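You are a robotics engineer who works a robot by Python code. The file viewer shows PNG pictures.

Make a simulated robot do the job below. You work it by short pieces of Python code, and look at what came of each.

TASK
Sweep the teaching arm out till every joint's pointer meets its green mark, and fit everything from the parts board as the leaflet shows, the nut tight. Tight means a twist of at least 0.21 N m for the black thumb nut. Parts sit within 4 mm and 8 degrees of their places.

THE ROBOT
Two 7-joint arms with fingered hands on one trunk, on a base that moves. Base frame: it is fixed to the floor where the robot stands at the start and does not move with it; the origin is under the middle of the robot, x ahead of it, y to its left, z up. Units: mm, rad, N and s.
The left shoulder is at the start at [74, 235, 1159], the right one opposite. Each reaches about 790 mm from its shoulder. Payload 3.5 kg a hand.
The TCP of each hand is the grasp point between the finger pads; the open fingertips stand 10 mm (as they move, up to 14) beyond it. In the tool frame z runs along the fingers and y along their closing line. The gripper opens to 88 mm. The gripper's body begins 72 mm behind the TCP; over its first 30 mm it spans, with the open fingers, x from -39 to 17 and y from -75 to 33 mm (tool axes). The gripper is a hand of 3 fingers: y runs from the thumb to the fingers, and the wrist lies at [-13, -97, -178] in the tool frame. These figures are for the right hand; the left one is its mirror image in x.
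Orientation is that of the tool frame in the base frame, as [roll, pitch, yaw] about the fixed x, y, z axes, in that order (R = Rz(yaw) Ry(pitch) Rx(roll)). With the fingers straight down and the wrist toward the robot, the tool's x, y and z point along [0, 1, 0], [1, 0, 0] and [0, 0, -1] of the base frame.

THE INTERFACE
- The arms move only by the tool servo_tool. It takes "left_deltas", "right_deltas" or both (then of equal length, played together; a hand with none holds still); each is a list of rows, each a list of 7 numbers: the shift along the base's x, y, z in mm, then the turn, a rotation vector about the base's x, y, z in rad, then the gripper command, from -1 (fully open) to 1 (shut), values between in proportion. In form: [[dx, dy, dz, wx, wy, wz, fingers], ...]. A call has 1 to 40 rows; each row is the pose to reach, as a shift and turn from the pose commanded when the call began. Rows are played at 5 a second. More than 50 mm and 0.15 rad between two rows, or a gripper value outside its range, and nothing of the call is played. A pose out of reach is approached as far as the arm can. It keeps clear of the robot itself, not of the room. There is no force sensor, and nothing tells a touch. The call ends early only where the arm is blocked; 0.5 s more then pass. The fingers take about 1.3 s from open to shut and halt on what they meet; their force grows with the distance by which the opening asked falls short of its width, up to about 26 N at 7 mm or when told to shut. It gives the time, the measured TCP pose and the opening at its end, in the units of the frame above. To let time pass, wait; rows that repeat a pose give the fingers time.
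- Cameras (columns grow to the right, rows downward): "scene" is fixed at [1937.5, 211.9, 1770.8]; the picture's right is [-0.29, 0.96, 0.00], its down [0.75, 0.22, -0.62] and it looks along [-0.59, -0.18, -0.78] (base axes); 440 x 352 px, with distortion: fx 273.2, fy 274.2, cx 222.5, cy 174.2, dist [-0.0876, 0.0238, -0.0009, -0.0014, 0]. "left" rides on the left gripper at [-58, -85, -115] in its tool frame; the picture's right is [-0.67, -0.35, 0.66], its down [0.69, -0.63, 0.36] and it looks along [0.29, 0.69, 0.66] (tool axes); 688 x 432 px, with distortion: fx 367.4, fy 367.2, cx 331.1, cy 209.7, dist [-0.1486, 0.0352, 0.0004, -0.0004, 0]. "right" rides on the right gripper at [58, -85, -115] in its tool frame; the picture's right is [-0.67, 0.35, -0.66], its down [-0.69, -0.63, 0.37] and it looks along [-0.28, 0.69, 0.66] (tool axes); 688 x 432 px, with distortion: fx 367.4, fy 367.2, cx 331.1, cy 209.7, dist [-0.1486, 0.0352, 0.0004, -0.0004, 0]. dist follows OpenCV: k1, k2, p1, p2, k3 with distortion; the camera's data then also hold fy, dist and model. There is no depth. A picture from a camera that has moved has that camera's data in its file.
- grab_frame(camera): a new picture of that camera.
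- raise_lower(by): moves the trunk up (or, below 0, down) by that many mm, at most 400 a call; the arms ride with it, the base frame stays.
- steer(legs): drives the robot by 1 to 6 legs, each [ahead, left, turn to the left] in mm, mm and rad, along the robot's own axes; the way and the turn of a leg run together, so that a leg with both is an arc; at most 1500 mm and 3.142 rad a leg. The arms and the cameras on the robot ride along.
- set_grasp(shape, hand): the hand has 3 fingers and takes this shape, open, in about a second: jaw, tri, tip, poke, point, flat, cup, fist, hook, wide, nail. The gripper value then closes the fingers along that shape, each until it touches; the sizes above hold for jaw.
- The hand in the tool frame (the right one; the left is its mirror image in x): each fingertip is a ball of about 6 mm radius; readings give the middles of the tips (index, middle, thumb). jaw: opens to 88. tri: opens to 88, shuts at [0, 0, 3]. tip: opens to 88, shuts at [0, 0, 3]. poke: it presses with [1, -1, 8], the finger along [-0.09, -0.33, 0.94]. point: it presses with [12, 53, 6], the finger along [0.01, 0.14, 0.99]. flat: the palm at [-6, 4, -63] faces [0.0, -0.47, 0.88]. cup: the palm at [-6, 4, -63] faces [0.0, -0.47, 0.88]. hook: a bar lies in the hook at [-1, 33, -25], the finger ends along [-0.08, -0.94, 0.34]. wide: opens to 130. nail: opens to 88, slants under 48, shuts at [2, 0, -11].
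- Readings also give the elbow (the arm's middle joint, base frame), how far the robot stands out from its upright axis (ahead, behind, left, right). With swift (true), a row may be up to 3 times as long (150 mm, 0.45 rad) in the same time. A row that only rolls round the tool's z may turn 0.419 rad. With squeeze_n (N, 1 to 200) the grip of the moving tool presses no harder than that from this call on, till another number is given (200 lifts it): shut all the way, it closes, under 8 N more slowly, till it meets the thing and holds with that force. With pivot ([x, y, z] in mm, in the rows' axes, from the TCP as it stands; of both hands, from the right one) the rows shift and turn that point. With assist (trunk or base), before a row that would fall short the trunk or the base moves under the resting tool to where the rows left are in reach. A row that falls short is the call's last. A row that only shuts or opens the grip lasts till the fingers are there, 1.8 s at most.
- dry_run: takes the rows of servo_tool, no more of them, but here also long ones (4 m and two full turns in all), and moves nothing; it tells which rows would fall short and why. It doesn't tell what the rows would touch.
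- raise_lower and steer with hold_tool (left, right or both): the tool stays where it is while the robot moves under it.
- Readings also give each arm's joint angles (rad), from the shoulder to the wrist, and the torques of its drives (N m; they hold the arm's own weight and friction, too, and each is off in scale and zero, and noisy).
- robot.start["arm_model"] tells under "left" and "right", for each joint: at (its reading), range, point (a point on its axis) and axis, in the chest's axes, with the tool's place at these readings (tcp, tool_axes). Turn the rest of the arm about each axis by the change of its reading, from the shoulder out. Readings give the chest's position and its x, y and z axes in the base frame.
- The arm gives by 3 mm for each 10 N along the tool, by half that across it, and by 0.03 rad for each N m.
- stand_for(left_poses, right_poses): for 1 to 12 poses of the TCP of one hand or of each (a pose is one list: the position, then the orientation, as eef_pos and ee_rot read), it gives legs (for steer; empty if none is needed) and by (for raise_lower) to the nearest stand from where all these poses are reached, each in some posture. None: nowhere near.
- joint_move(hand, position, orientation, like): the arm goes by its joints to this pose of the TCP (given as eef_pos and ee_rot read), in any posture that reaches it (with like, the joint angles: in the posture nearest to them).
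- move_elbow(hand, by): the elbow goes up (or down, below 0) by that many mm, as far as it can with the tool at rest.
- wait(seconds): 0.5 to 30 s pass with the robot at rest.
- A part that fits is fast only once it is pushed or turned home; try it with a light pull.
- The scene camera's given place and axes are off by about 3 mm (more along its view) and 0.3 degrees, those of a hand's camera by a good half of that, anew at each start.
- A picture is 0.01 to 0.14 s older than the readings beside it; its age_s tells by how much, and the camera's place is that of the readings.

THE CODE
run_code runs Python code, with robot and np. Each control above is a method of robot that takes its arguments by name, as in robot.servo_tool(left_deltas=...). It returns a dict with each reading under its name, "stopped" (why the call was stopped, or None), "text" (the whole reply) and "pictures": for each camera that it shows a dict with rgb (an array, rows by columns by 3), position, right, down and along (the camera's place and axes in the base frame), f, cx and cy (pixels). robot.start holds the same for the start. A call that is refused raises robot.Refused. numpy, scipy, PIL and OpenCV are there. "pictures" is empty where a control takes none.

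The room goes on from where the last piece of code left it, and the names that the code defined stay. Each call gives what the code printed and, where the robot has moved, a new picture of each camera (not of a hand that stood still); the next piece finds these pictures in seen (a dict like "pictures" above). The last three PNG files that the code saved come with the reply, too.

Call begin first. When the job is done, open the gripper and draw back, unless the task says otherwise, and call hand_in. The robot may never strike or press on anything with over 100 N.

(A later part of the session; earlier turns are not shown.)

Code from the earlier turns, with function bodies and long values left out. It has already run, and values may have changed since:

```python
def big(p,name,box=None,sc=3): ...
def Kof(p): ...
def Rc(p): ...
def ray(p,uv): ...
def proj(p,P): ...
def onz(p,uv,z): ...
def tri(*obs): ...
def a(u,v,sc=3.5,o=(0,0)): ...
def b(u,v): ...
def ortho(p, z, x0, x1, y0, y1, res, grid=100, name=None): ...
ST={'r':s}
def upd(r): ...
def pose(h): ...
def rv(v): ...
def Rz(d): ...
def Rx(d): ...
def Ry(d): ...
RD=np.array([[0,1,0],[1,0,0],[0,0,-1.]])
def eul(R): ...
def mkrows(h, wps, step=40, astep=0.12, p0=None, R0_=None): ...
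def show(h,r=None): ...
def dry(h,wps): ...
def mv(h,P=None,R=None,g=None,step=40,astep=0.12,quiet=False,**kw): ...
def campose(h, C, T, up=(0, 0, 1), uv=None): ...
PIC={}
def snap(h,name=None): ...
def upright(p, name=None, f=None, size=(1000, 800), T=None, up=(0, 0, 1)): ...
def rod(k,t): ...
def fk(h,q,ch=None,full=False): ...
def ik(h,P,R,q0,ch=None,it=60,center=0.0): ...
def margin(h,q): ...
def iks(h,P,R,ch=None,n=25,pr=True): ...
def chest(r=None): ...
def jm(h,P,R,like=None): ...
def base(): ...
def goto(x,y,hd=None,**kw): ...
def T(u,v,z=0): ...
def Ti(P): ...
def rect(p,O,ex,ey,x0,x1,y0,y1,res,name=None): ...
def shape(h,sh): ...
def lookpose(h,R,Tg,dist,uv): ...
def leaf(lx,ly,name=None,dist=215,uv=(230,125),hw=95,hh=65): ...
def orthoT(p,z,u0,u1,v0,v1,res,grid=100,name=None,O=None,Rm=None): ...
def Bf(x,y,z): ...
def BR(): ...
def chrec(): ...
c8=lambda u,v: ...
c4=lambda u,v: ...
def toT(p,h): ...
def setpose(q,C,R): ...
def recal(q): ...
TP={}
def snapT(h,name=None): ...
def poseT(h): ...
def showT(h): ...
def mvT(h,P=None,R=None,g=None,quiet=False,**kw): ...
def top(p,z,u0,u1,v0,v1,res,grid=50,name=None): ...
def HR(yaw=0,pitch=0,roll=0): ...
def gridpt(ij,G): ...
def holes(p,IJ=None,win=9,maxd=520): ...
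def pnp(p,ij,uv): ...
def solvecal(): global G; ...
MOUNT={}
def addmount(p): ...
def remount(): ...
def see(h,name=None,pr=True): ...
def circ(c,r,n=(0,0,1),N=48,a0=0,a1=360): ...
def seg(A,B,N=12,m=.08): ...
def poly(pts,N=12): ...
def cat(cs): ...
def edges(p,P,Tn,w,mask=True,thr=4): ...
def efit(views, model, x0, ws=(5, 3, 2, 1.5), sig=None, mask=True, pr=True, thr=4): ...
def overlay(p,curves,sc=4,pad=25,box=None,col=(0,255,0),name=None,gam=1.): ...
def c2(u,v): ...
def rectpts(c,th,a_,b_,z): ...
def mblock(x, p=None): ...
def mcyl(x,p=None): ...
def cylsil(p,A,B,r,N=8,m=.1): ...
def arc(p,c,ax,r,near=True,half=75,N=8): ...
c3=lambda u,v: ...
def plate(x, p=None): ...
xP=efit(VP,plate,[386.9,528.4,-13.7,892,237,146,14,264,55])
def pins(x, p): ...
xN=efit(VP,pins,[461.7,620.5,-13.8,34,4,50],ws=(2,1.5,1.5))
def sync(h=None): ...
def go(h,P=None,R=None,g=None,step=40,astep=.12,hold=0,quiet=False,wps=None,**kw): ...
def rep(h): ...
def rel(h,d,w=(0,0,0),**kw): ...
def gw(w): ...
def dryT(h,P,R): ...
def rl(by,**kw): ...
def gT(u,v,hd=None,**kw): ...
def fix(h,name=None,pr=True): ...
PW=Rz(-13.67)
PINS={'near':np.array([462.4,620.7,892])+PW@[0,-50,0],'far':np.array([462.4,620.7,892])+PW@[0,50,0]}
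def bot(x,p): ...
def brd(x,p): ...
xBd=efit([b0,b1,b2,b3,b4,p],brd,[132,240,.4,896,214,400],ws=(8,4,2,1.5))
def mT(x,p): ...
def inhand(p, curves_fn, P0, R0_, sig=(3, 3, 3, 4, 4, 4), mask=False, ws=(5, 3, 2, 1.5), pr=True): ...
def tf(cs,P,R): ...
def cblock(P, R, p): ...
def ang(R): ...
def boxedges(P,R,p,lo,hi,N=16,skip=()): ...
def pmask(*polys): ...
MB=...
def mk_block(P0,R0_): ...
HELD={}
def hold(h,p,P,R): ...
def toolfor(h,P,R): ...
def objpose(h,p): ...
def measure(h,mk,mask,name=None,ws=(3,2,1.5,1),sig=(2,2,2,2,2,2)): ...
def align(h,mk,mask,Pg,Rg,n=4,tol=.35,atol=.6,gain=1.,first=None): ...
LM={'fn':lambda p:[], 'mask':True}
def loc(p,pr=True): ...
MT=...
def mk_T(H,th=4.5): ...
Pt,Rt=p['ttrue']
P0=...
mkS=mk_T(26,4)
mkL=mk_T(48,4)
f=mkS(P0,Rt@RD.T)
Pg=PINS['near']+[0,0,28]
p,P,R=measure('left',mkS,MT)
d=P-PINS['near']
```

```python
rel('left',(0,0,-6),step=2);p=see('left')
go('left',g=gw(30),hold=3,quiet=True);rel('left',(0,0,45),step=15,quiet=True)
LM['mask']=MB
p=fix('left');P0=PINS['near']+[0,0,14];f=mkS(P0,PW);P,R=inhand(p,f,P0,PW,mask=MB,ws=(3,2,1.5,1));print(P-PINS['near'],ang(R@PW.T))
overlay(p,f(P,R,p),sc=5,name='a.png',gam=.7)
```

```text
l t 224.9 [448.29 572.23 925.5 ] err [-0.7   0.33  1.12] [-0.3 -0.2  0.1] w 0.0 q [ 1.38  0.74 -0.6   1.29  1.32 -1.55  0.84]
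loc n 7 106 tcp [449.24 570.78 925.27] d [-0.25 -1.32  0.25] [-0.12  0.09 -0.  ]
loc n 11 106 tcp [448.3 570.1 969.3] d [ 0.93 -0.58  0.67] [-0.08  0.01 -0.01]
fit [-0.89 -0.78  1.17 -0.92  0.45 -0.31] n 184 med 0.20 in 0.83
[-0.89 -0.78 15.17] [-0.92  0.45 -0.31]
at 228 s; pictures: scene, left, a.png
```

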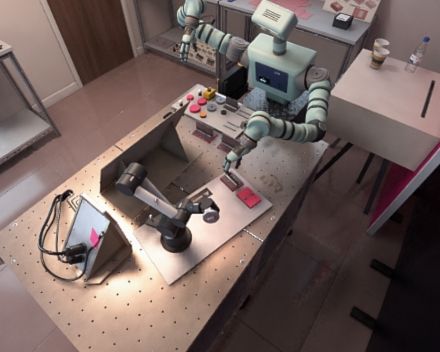

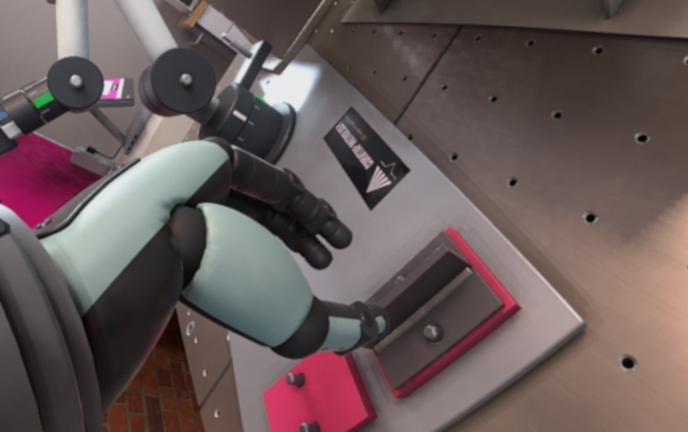

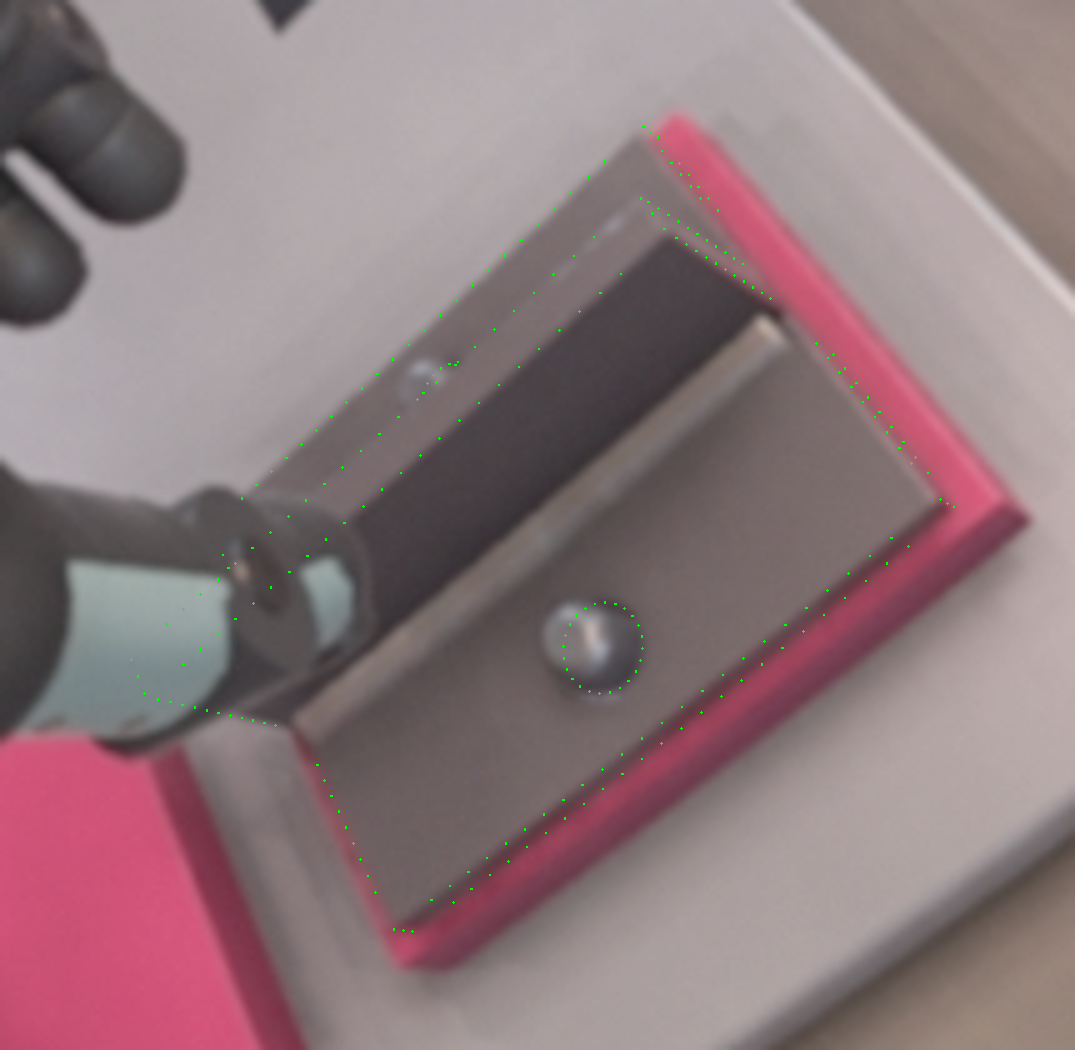

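```python
go('left',(330,520,1040),HR(0),gw(40));gT(-385,390,0)
LM['fn']=lambda p:brd(xBd,p)
go('left',(65.6,296.8,1020),HR(.5));go('left',(65.6,296.8,975),HR(.5),step=20)
p=fix('left');P0=np.array([65.6,296.8,899.5]);f=mkL(P0,Rz(.4));P,R=inhand(p,f,P0,Rz(.4),mask=MB,ws=(3,2,1.5,1));print(P,ang(R))
go('left',(65.6,297.5,938.5),HR(.5),gw(22),step=10,hold=1)
go('left',g=gw(10),hold=1);go('left',g=1,squeeze_n=26);print(ST['r']['left_fingertips'])
rel('left',(0,0,45),step=8)
p=fix('left');Pt,Rt=p['ttrue'];P0=Pt+[0,0,-39];f=mkL(P0,Rt@RD.T);P,R=inhand(p,f,P0,Rt@RD.T,mask=MT,ws=(8,5,3,2,1.5,1));hold('left',p,P,R);print(HELD['left'][0],ang(R))
overlay(p,f(P,R,p),sc=5,name='a.png',gam=.7)
```

```text
l t 229.4 [ 328.07  521.41 1037.  ] err [-1.93  1.41 -3.  ] [ 0.5 -0.1 -0.1] w 38.6 q [ 1.63  0.87 -0.73  1.73  1.81 -2.21  1.79]
base [451.6, 191.3, -0.36] None t 231.6
  T [-379.89  395.29] -0.1
l t 234.0 [  66.34  297.15 1019.  ] err [ 0.74  0.35 -1.  ] [-0.1 -0.2  0.4] w 38.8 q [ 2.09  0.44 -1.15  1.79  2.06 -2.27  2.56]
l t 235.6 [ 66.14 296.54 974.7 ] err [ 0.54 -0.26 -0.3 ] [-0.1 -0.2  0.4] w 38.8 q [ 1.99  0.41 -1.19  1.83  1.95 -2.26  2.6 ]
loc n 1 48 tcp [ 66.47 296.92 974.59] d [-0.37  1.08 -0.39] [0.04 0.05 0.02]
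fit [ 0.43  0.28 -0.36 -0.27  0.26 -0.1 ] n 191 med 0.28 in 0.87
[ 66.03 297.08 899.14] [-0.26  0.26  0.3 ]
l t 237.0 [ 65.95 297.33 937.4 ] err [ 0.35 -0.17 -1.1 ] [ 0.2 -0.1 -0.3] w 19.8 q [ 1.9   0.39 -1.22  1.86  1.85 -2.24  2.6 ]
l t 238.5 [ 64.75 297.41 939.7 ] err [-0.85 -0.09  1.2 ] [ 0.  -0.  -0.3] w 7.7 q [ 1.9   0.39 -1.22  1.86  1.85 -2.24  2.6 ]
l t 239.4 [ 65.67 297.22 940.1 ] err [ 0.07 -0.28  1.6 ] [ 0.1 -0.1 -0.3] w 6.2 q [ 1.9   0.39 -1.22  1.86  1.85 -2.24  2.61]
[[-3.7, 7.0, 2.0], [9.1, 8.2, 2.0], [-0.8, -4.4, 0.8]]
l t 241.1 [ 65.45 298.1  983.9 ] err [-0.15  0.6   0.4 ] [ 0.1 -0.1 -0.2] w 5.8 q [ 1.98  0.41 -1.17  1.84  1.97 -2.28  2.59]
loc n 1 51 tcp [ 64.95 298.73 983.29] d [-0.36  0.46  0.35] [0.02 0.04 0.02]
fit [-1.46 -1.08 -0.72 -0.92  4.76 -1.35] n 169 med 0.20 in 0.92
[-1.1  -1.5  39.72] [-0.92  4.7  -1.2 ]
at 241 s; pictures: scene, right, left, a.png
```

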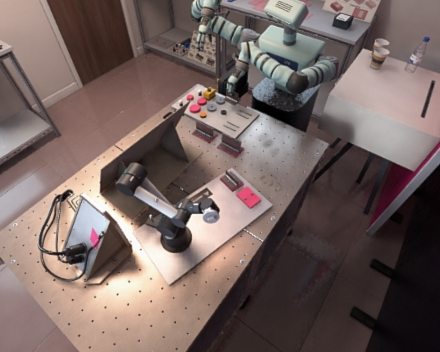

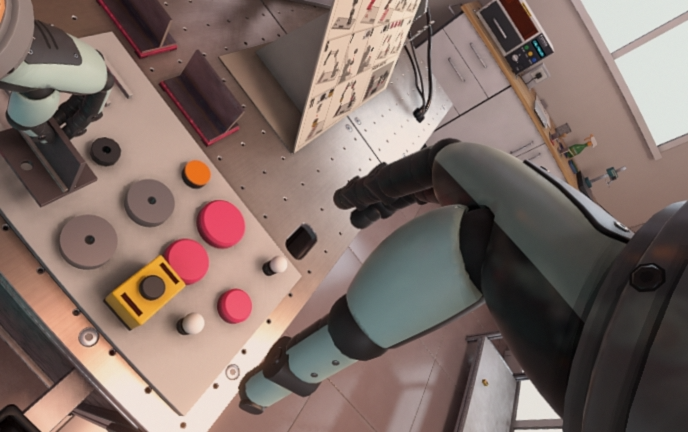

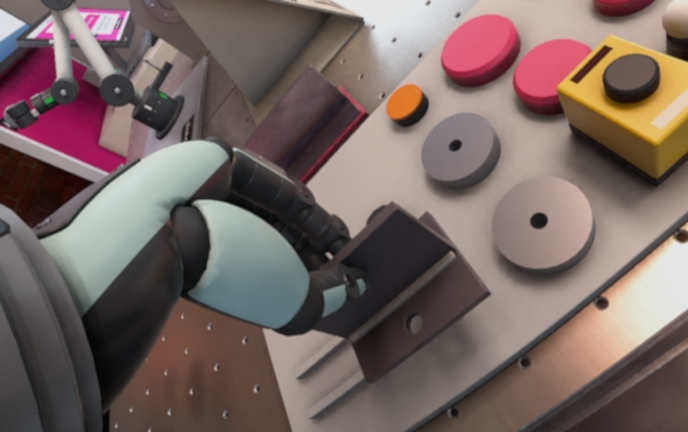

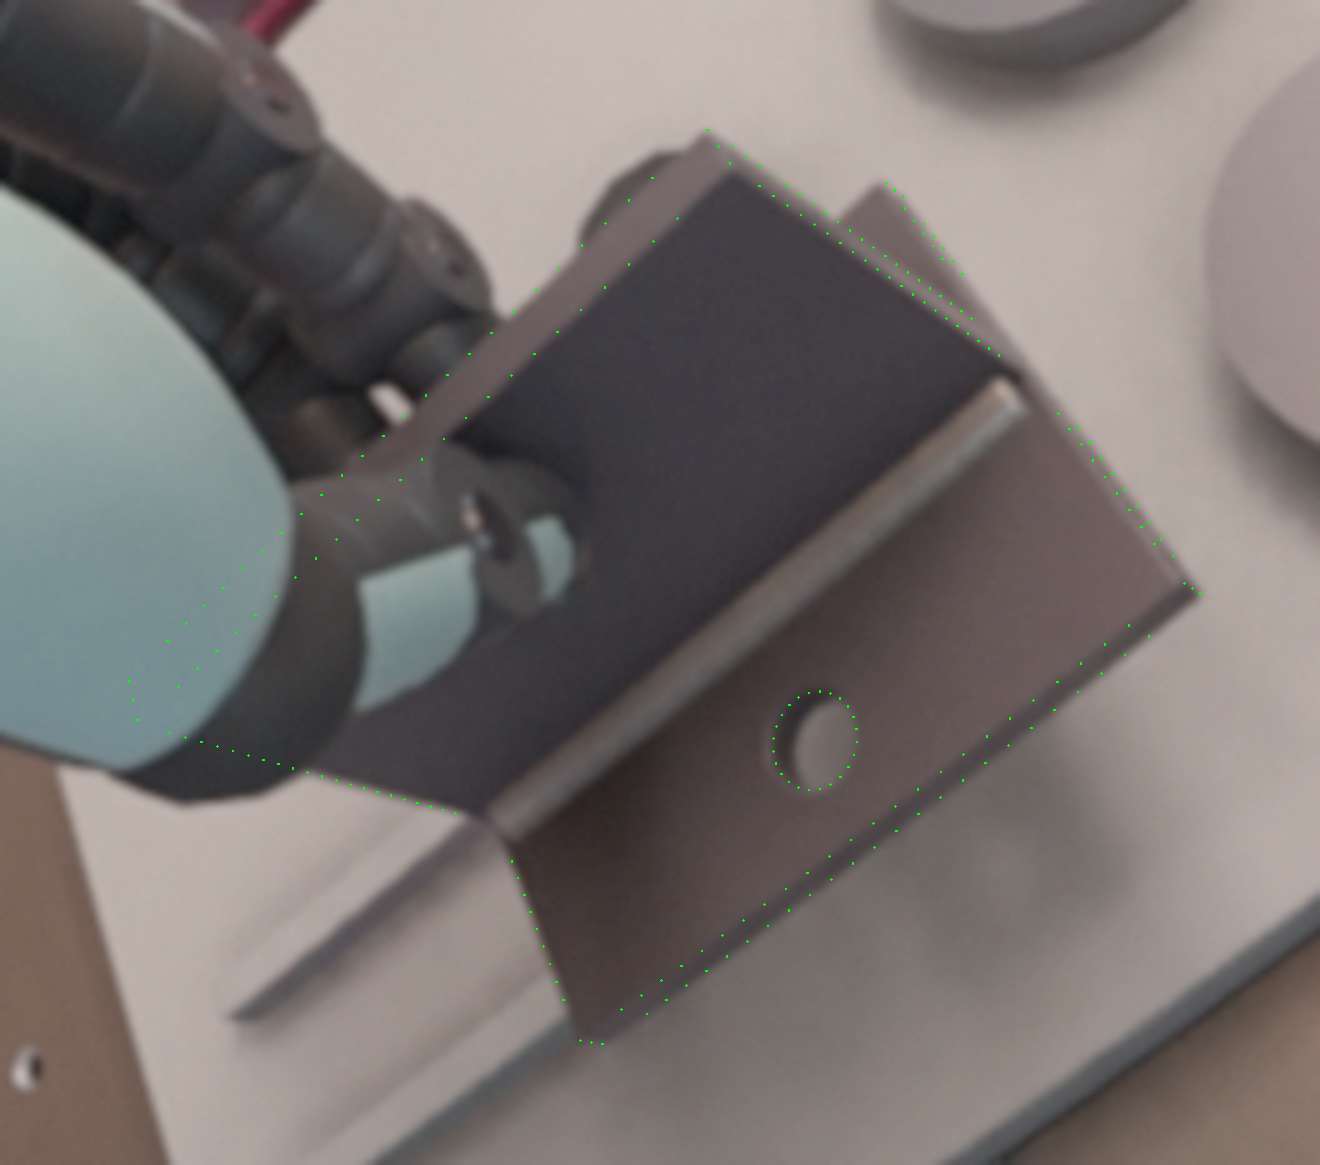

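```python
rel('left',(30,60,70));gT(-266,396,0)
LM['fn']=lambda p:plate(xP);LM['mask']=MT|pmask([(290,290),(390,190),(440,205),(497,295),(365,392)])
Pg=PINS['far']+[0,0,28]
go('left',*toolfor('left',Pg+[0,0,90],PW));go('left',*toolfor('left',Pg+[0,0,10],PW),step=25)
p,P,R=align('left',mkL,MT,Pg,PW,n=4,tol=.55,atol=.9,gain=.85)
overlay(p,p['curves']+pins(xN,p),sc=5,box=(280,170,540,420),name='a.png',gam=.7)
```

```text
l t 242.2 [  93.95  359.79 1054.2 ] err [-1.    1.05  0.91] [-0.   0.1 -0. ] w 5.8 q [ 2.    0.62 -1.04  1.85  2.09 -2.32  2.43]
base [551.7, 150.8, -0.352] None t 244.1
  T [-271.95  392.41] 0.3
l t 247.4 [ 475.4  668.2 1046. ] err [ 2.84 -1.97 -3.71] [0.2 0.2 0.1] w 6.4 q [ 1.62  0.77 -0.41  0.87  1.43 -1.68  0.52]
l t 248.6 [473.37 667.34 969.  ] err [ 0.82 -2.83 -0.71] [0.2 0.2 0.1] w 6.4 q [ 1.43  0.78 -0.41  1.02  1.36 -1.55  0.53]
loc n 3 105 tcp [473.67 666.43 969.07] d [ 0.23 -0.95  0.75] [-0.11 -0.04 -0.07]
fit [-0.8   1.07  0.09  1.82  1.16  4.14] n 165 med 0.23 in 0.85
obj [474.47 666.69 929.44] [ 1.64  1.6  -9.45] in hand [-0.22 -2.5  39.56]
 off [ 0.26 -2.59  9.44] [1.93 1.24 4.19]
loc n 3 111 tcp [472.34 670.4  960.37] d [-0.07 -0.04 -0.  ] [ 0.02  0.   -0.09]
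fit [-0.13  0.23 -0.11  0.44  0.36  0.08] n 161 med 0.20 in 0.81
obj [473.81 669.67 920.67] [  0.6    0.56 -12.97] in hand [-0.04 -2.7  39.65]
 off [-0.4   0.39  0.67] [0.72 0.41 0.69]
loc n 3 110 tcp [472.32 670.3  959.37] d [ 0.21 -2.31  0.68] [-0.18 -0.05 -0.07]
fit [ 0.1   0.04 -0.09 -0.02 -0.07  0.04] n 161 med 0.22 in 0.74
obj [474.1  669.15 919.59] [  0.05   0.03 -13.83] in hand [ 0.04 -2.63 39.75]
 off [-0.12 -0.14 -0.41] [ 0.05  0.01 -0.16]
at 250 s; pictures: scene, right, left, a.png
```

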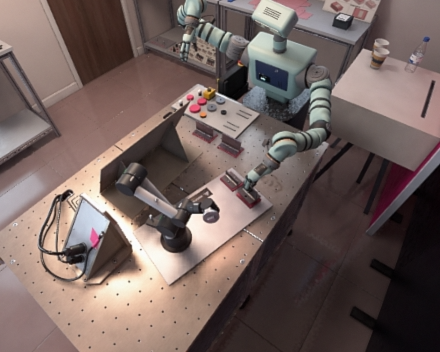

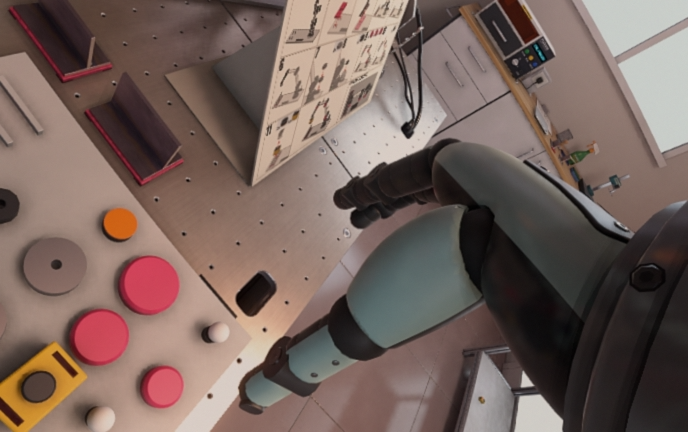

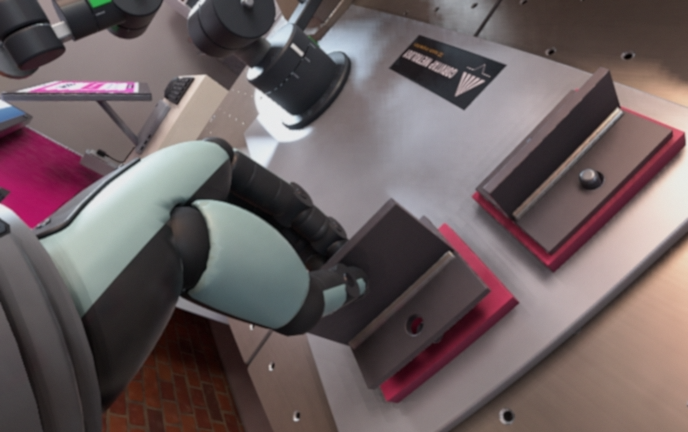

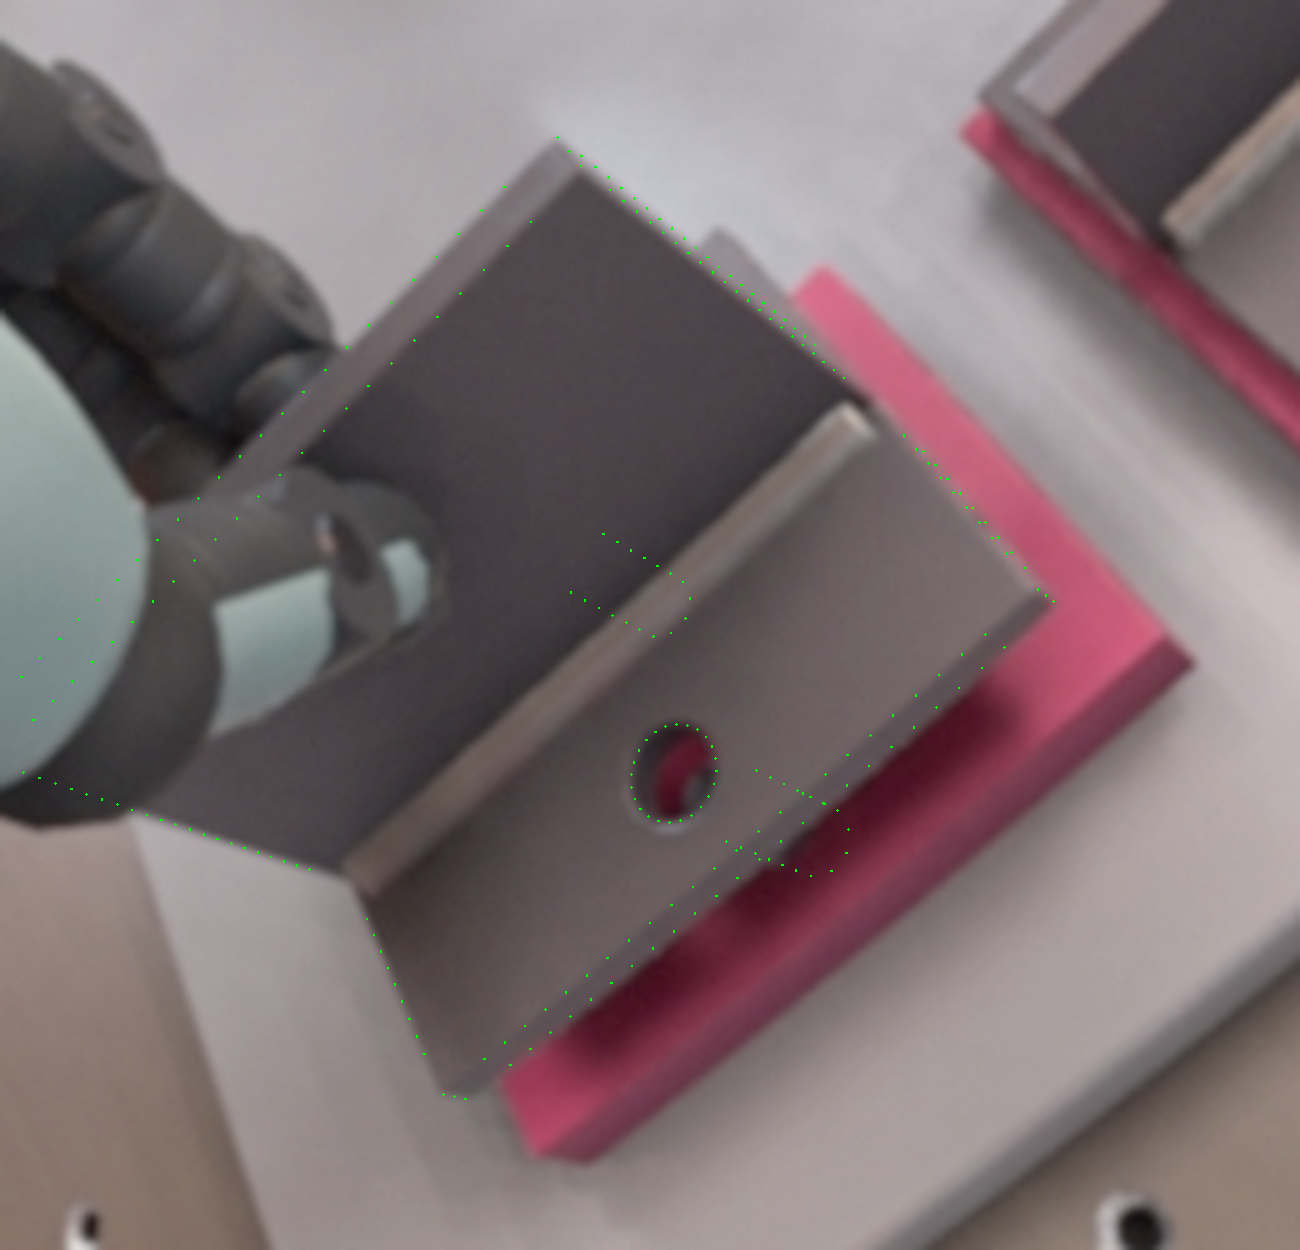

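```python
rel('left',(0,0,-9),step=3)
p,P,R=measure('left',mkL,MT);d=P-PINS['far'];print(d,ang(R@PW.T))
if d[2]<20.5:
    rel('left',(0,0,-(d[2]-13)),step=2);p,P,R=measure('left',mkL,MT);print(P-PINS['far'],ang(R@PW.T))
    go('left',g=gw(34),hold=3,quiet=True);rel('left',(0,0,45),step=15,quiet=True)
    LM['mask']=MB
    p=fix('left');P0=PINS['far']+[0,0,14];f=mkL(P0,PW);P,R=inhand(p,f,P0,PW,mask=MB,ws=(3,2,1.5,1));print(P-PINS['far'],ang(R@PW.T))
    overlay(p,f(P,R,p),sc=5,name='a.png',gam=.7)
```

```text
l t 251.0 [472.22 672.14 951.7 ] err [ 0.47 -1.55 -0.37] [ 0.2 -0.1 -0.1] w 5.3 q [ 1.36  0.79 -0.37  1.03  1.41 -1.47  0.39]
loc n 2 109 tcp [472.12 671.85 952.03] d [0.37 0.25 0.89] [-0.03 -0.05 -0.04]
fit [ 1.24  0.29 -3.93 -0.1   3.9   0.74] n 158 med 0.31 in 0.71
obj [475.15 670.98 908.33] [ -0.97   3.78 -13.06] in hand [ 0.74 -1.99 43.77]
[ 0.94  1.7  16.33] [-0.05  3.91  0.64]
l t 251.6 [473.   673.18 950.3 ] err [ 1.26 -0.51  1.56] [ 0.1 -0.1 -0.1] w 5.3 q [ 1.36  0.78 -0.37  1.03  1.4  -1.46  0.39]
loc n 2 103 tcp [473.05 672.08 948.91] d [ 2.52 -0.03 -0.23] [-0.08 -0.03  0.01]
fit [-2.05 -1.06  3.47 -1.9  -2.27 -0.6 ] n 164 med 0.37 in 0.68
obj [474.04 670.16 908.68] [ -2.28   1.13 -13.71] in hand [-0.92 -3.23 40.15]
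[-0.18  0.88 16.68] [-1.95  1.64 -0.05]
loc n 3 108 tcp [474.11 672.85 993.43] d [ 0.88 -0.01  0.37] [-0.11  0.   -0.02]
fit [ 0.08  0.97 -0.68  0.03  0.95 -0.03] n 178 med 0.22 in 0.81
[ 0.08  0.97 13.32] [ 0.03  0.95 -0.03]
at 255 s; pictures: scene, left, a.png
```

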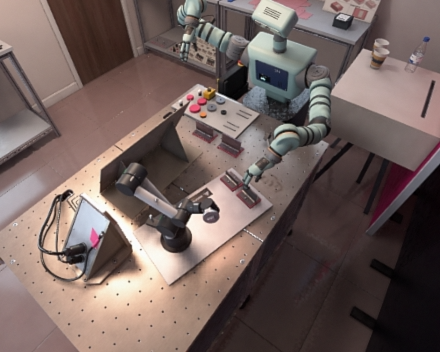

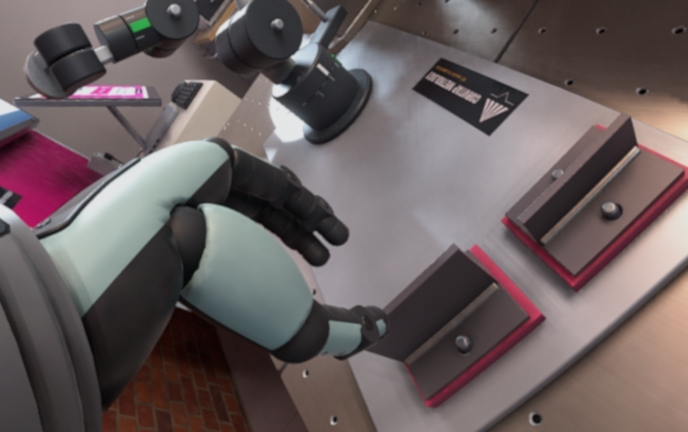

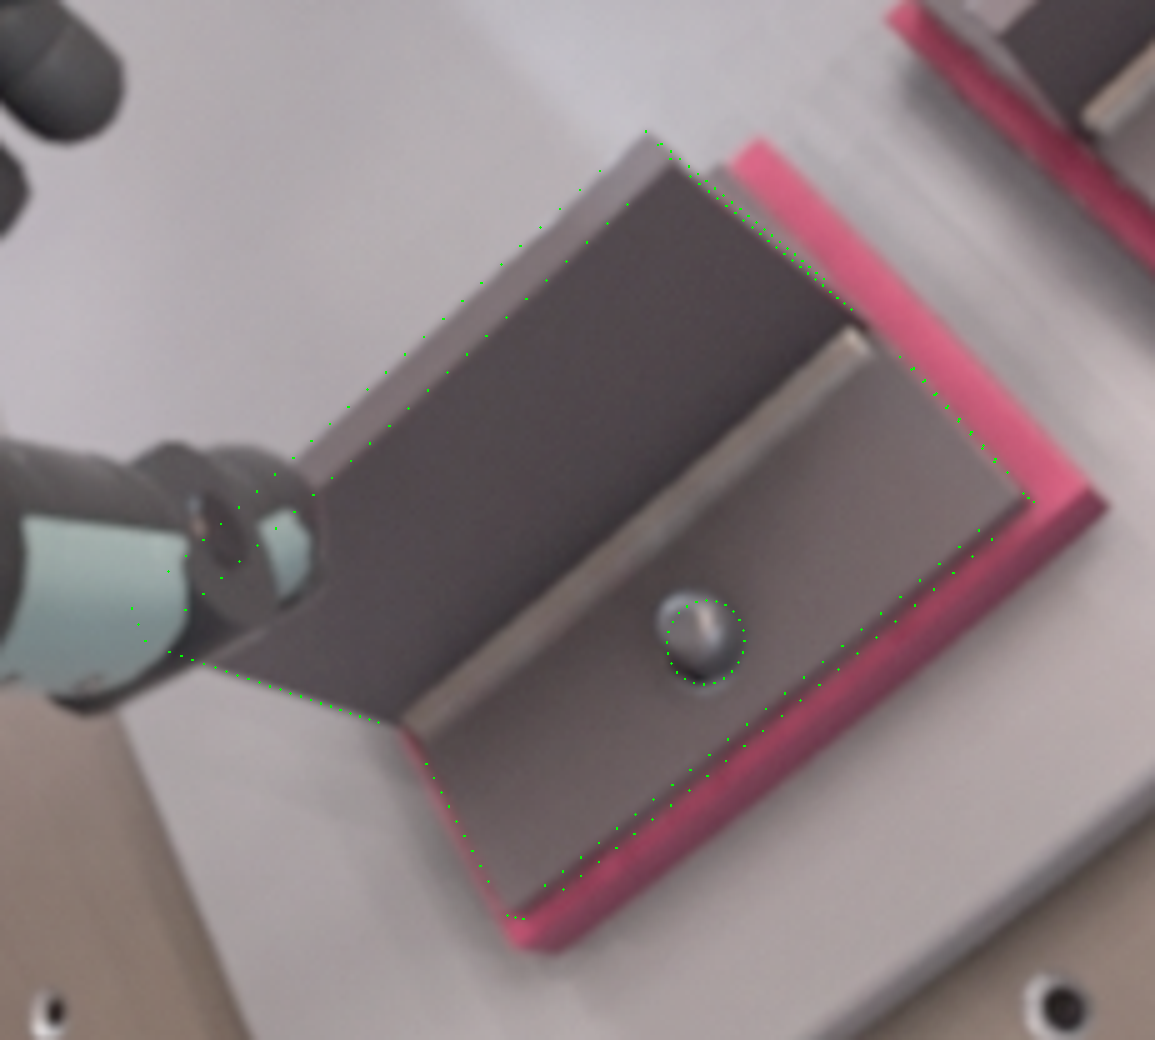

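```python
go('left',(430,660,1060),HR(-13),-1)
LM['mask']=True
def lookT(h,R,Tg,dist,uv):
    d=np.array([(uv[0]-331)/367,(uv[1]-210)/367,1]);d/=np.linalg.norm(d)
    dw=R@MOUNT[h][1]@d; C=np.array(Tg,float)-dw*dist; return C-R@MOUNT[h][0],dw
AC=np.array([745,580,1080.])
cands=[]
for yaw,pitch,dist in [(-35,-45,400),(0,-40,400),(-60,-30,400),(-30,-15,400),(20,-30,420)]:
    R=HR(yaw,pitch);P,dw=lookT('left',R,AC,dist,(490,170));print(P,dw,dryT('left',P,R));cands.append((P,R))
```

```text
l t 256.4 [ 428.58  659.78 1060.  ] err [-1.42 -0.22  0.  ] [-0.2  0.3  0.2] w 80.8 q [ 1.58  0.84 -0.41  1.09  1.61 -1.92  0.75]
[ 591.76  794.19 1136.61] [ 0.76 -0.62 -0.19] left hand would fall short: row 5, 6, 7, 8 (row 5: the arm is stretched; short by 21.0 mm and 0.087 rad; no clear posture reaches the last pose from here; it does with the base 200.0 mm ahead and 0.0 to the left; with assist the robot looks for a place from which the rows are in reach)
[ 502.5   667.56 1158.04] [ 0.96 -0.07 -0.27] every row is in reach
[ 708.2   818.87 1198.97] [ 0.38 -0.81 -0.44] left hand would fall short: row 2, 3, 4, 5, 6, 7, 8, 9 (row 2: the arm is stretched; short by 11.0 mm and 0.035 rad; no clear posture reaches the last pose from here; it does with the base 450.0 mm ahead and 0.0 to the left; with assist the robot looks for a place from which the rows are in reach)
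[ 627.01  749.23 1253.22] [ 0.62 -0.44 -0.65] left hand would fall short: row 3, 4, 5, 6, 7, 8 (row 3: the arm is stretched; short by 36.0 mm and 0.052 rad; no clear posture reaches the last pose from here; it does with the base 300.0 mm ahead and 0.0 to the left; with assist the robot looks for a place from which the rows are in reach)
[ 486.02  580.48 1207.71] [ 0.87  0.24 -0.44] every row is in reach
at 256 s; pictures: scene, left
```

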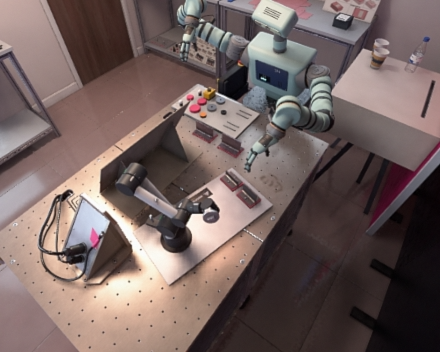

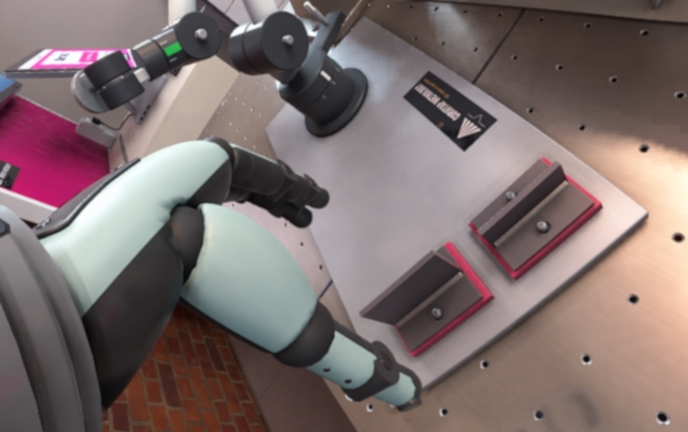

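```python
VS=[((500,667,1120),HR(0,-40)),((480,800,1130),HR(-30,-45)),((486,580,1210),HR(20,-30)),((470,760,1280),HR(-20,-20))]
for i,(P,R) in enumerate(VS):
    d=dryT('left',P,R)
    if d.startswith('every'): go('left',P,R);see('left','t%d'%i)
    else: print(d)
U={}
for i,n in ((0,'a'),(1,'b'),(3,'c')):
    if 't%d'%i in TP: U[i]=upright(TP['t%d'%i],n+'.png',f=1100,T=AC,size=(1200,1100))
```

```text
l t 260.3 [ 497.57  666.57 1117.6 ] err [-2.43 -0.43 -2.4 ] [-0.2  0.   0.1] w 80.8 q [ 1.39  0.85 -0.34  1.36  0.83 -1.19  0.84]
loc n 0 25 tcp [ 497.82  665.66 1119.73] d [ 0.24 -0.7   0.45] [-0.07 -0.02 -0.06]
l t 262.0 [ 478.8   801.86 1129.3 ] err [-1.2   1.86 -0.7 ] [-0.2  0.2  0.1] w 80.8 q [ 1.44  0.99 -0.05  0.71  1.97 -1.23 -0.51]
loc n 0 64 tcp [ 478.91  801.   1130.63] d [-0.05 -0.14  0.02] [-0.03 -0.01  0.02]
l t 264.4 [ 485.65  580.54 1212.1 ] err [-0.35  0.54  2.1 ] [0.2 0.1 0.3] w 80.8 q [ 1.92  0.62 -0.64  0.97  0.9  -1.76  1.32]
loc n 0 36 tcp [ 486.58  580.62 1212.15] d [ 0.97 -0.42  0.8 ] [-0.04 -0.17  0.  ]
left hand would fall short: row 5, 6 (row 5: the arm is stretched; short by 11.0 mm and 0.035 rad; no clear posture reaches the last pose from here; it does with the base 100.0 mm ahead and 0.0 to the left and the trunk moved by 150.0; it does with the tool turned by [0.017, -0.506, 0.122] rad about the base axes; with assist the robot looks for a place from which the rows are in reach)
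at 265 s; pictures: scene, left, a.png, b.png
```

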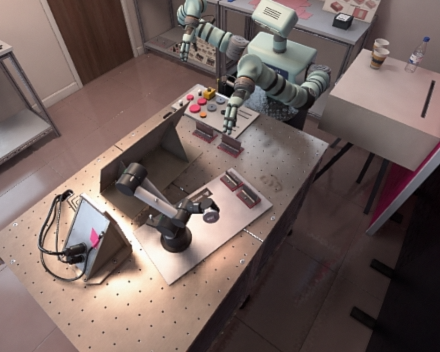

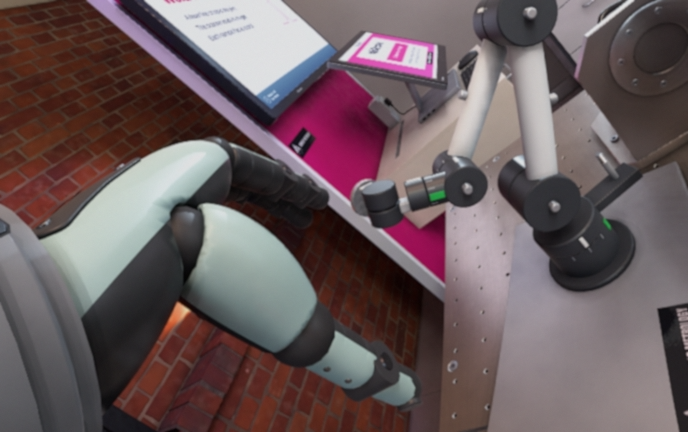

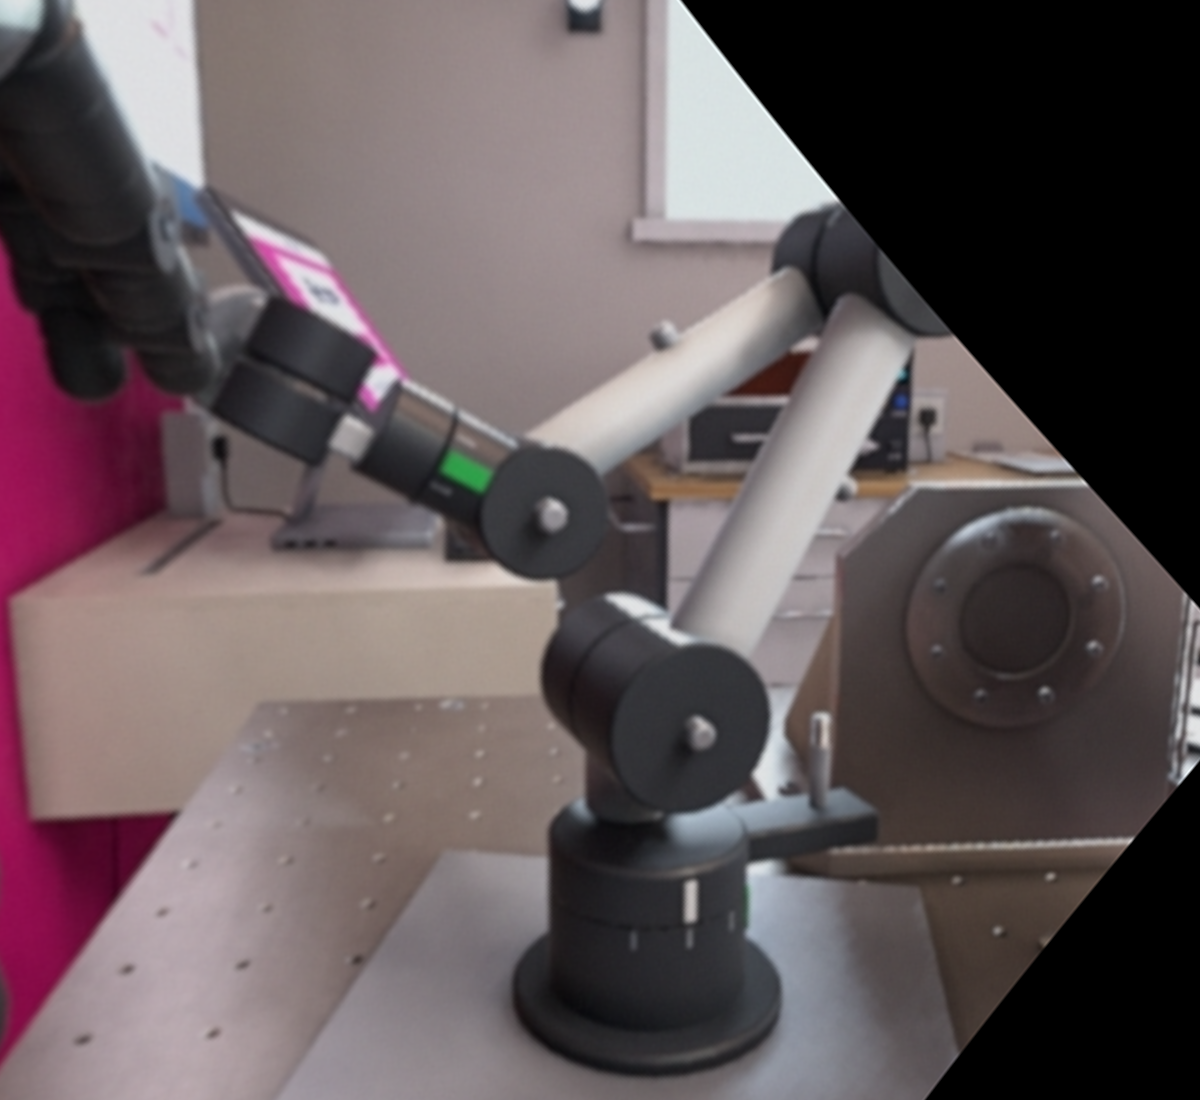

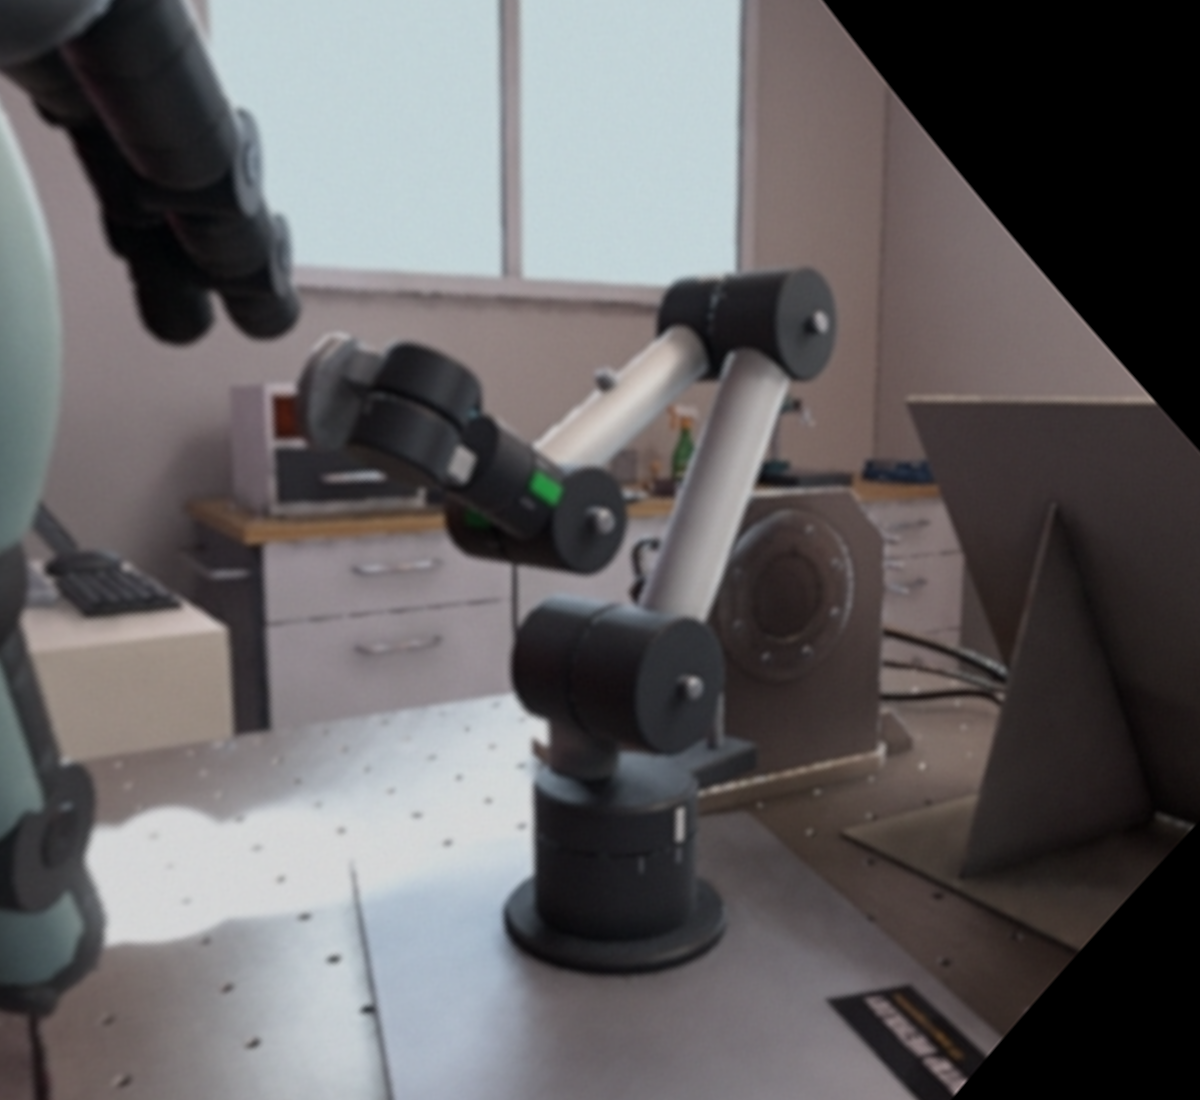

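```python
t0,t1,t2=TP['t0'],TP['t1'],TP['t2']
U[2]=upright(t2,'a.png',f=1100,T=AC,size=(1200,1100))
for k in ('r4','r5','r6','r7','l11'):
    TP['o_'+k]=toT(PIC[k],'right' if k[0]=='r' else 'left')
U[7]=upright(TP['o_r7'],'b.png',f=1800,T=AC,size=(1200,1100))
for n,o in dict(shpin=[(U[0],(703,735)),(U[1],(693,688)),(t2,(554,207))],wpin=[(U[0],(552,517)),(U[1],(601,521)),(t2,(466,188))],epin=[(U[1],(819,323)),(t2,(530,13))],
   tailtop=[(U[0],(820,716)),(t2,(600,156))],tailbase=[(U[0],(819,803)),(t2,(614,174))],ptr=[(U[0],(690,900)),(U[1],(680,823)),(t2,(585,242))],green4=[(U[0],(467,472)),(U[1],(546,489)),(t2,(436,196))],
   fpin=[(U[0],(662,333)),(U[1],(604,378)),(t2,(462,95))],upin=[(U[0],(848,488)),(t2,(555,98))],leafcorner=[(U[1],(907,398)),(TP['o_r4'],(461,130))],brk=[(U[0],(1016,618)),(U[1],(786,592))],brk2=[(U[0],(1084,484)),(U[1],(850,489))]).items():
    print(n,*tri(*o))
```

```text
shpin [ 719.54  546.41 1018.55] [0.67 0.31 0.56]
wpin [ 712.83  598.31 1097.6 ] [0.55 0.29 0.84]
epin [ 746.59  455.54 1182.82] [0.01 0.01]
tailtop [ 782.69  485.23 1001.09] [1.58 1.58]
tailbase [793.29 483.1  960.24] [0.85 0.85]
ptr [726.87 547.55 952.01] [0.74 0.5  1.13]
green4 [ 708.16  625.57 1112.48] [0.51 0.41 0.46]
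fpin [ 786.24  553.42 1156.22] [0.94 0.49 0.82]
upin [ 761.41  484.58 1099.05] [0.66 0.66]
leafcorner [ 809.8   330.11 1145.51] [0.18 0.18]
brk [ 881.34  359.68 1018.  ] [0.89 0.89]
brk2 [ 824.59  359.59 1091.7 ] [0.49 0.49]
at 265 s; pictures: a.png, b.png
```

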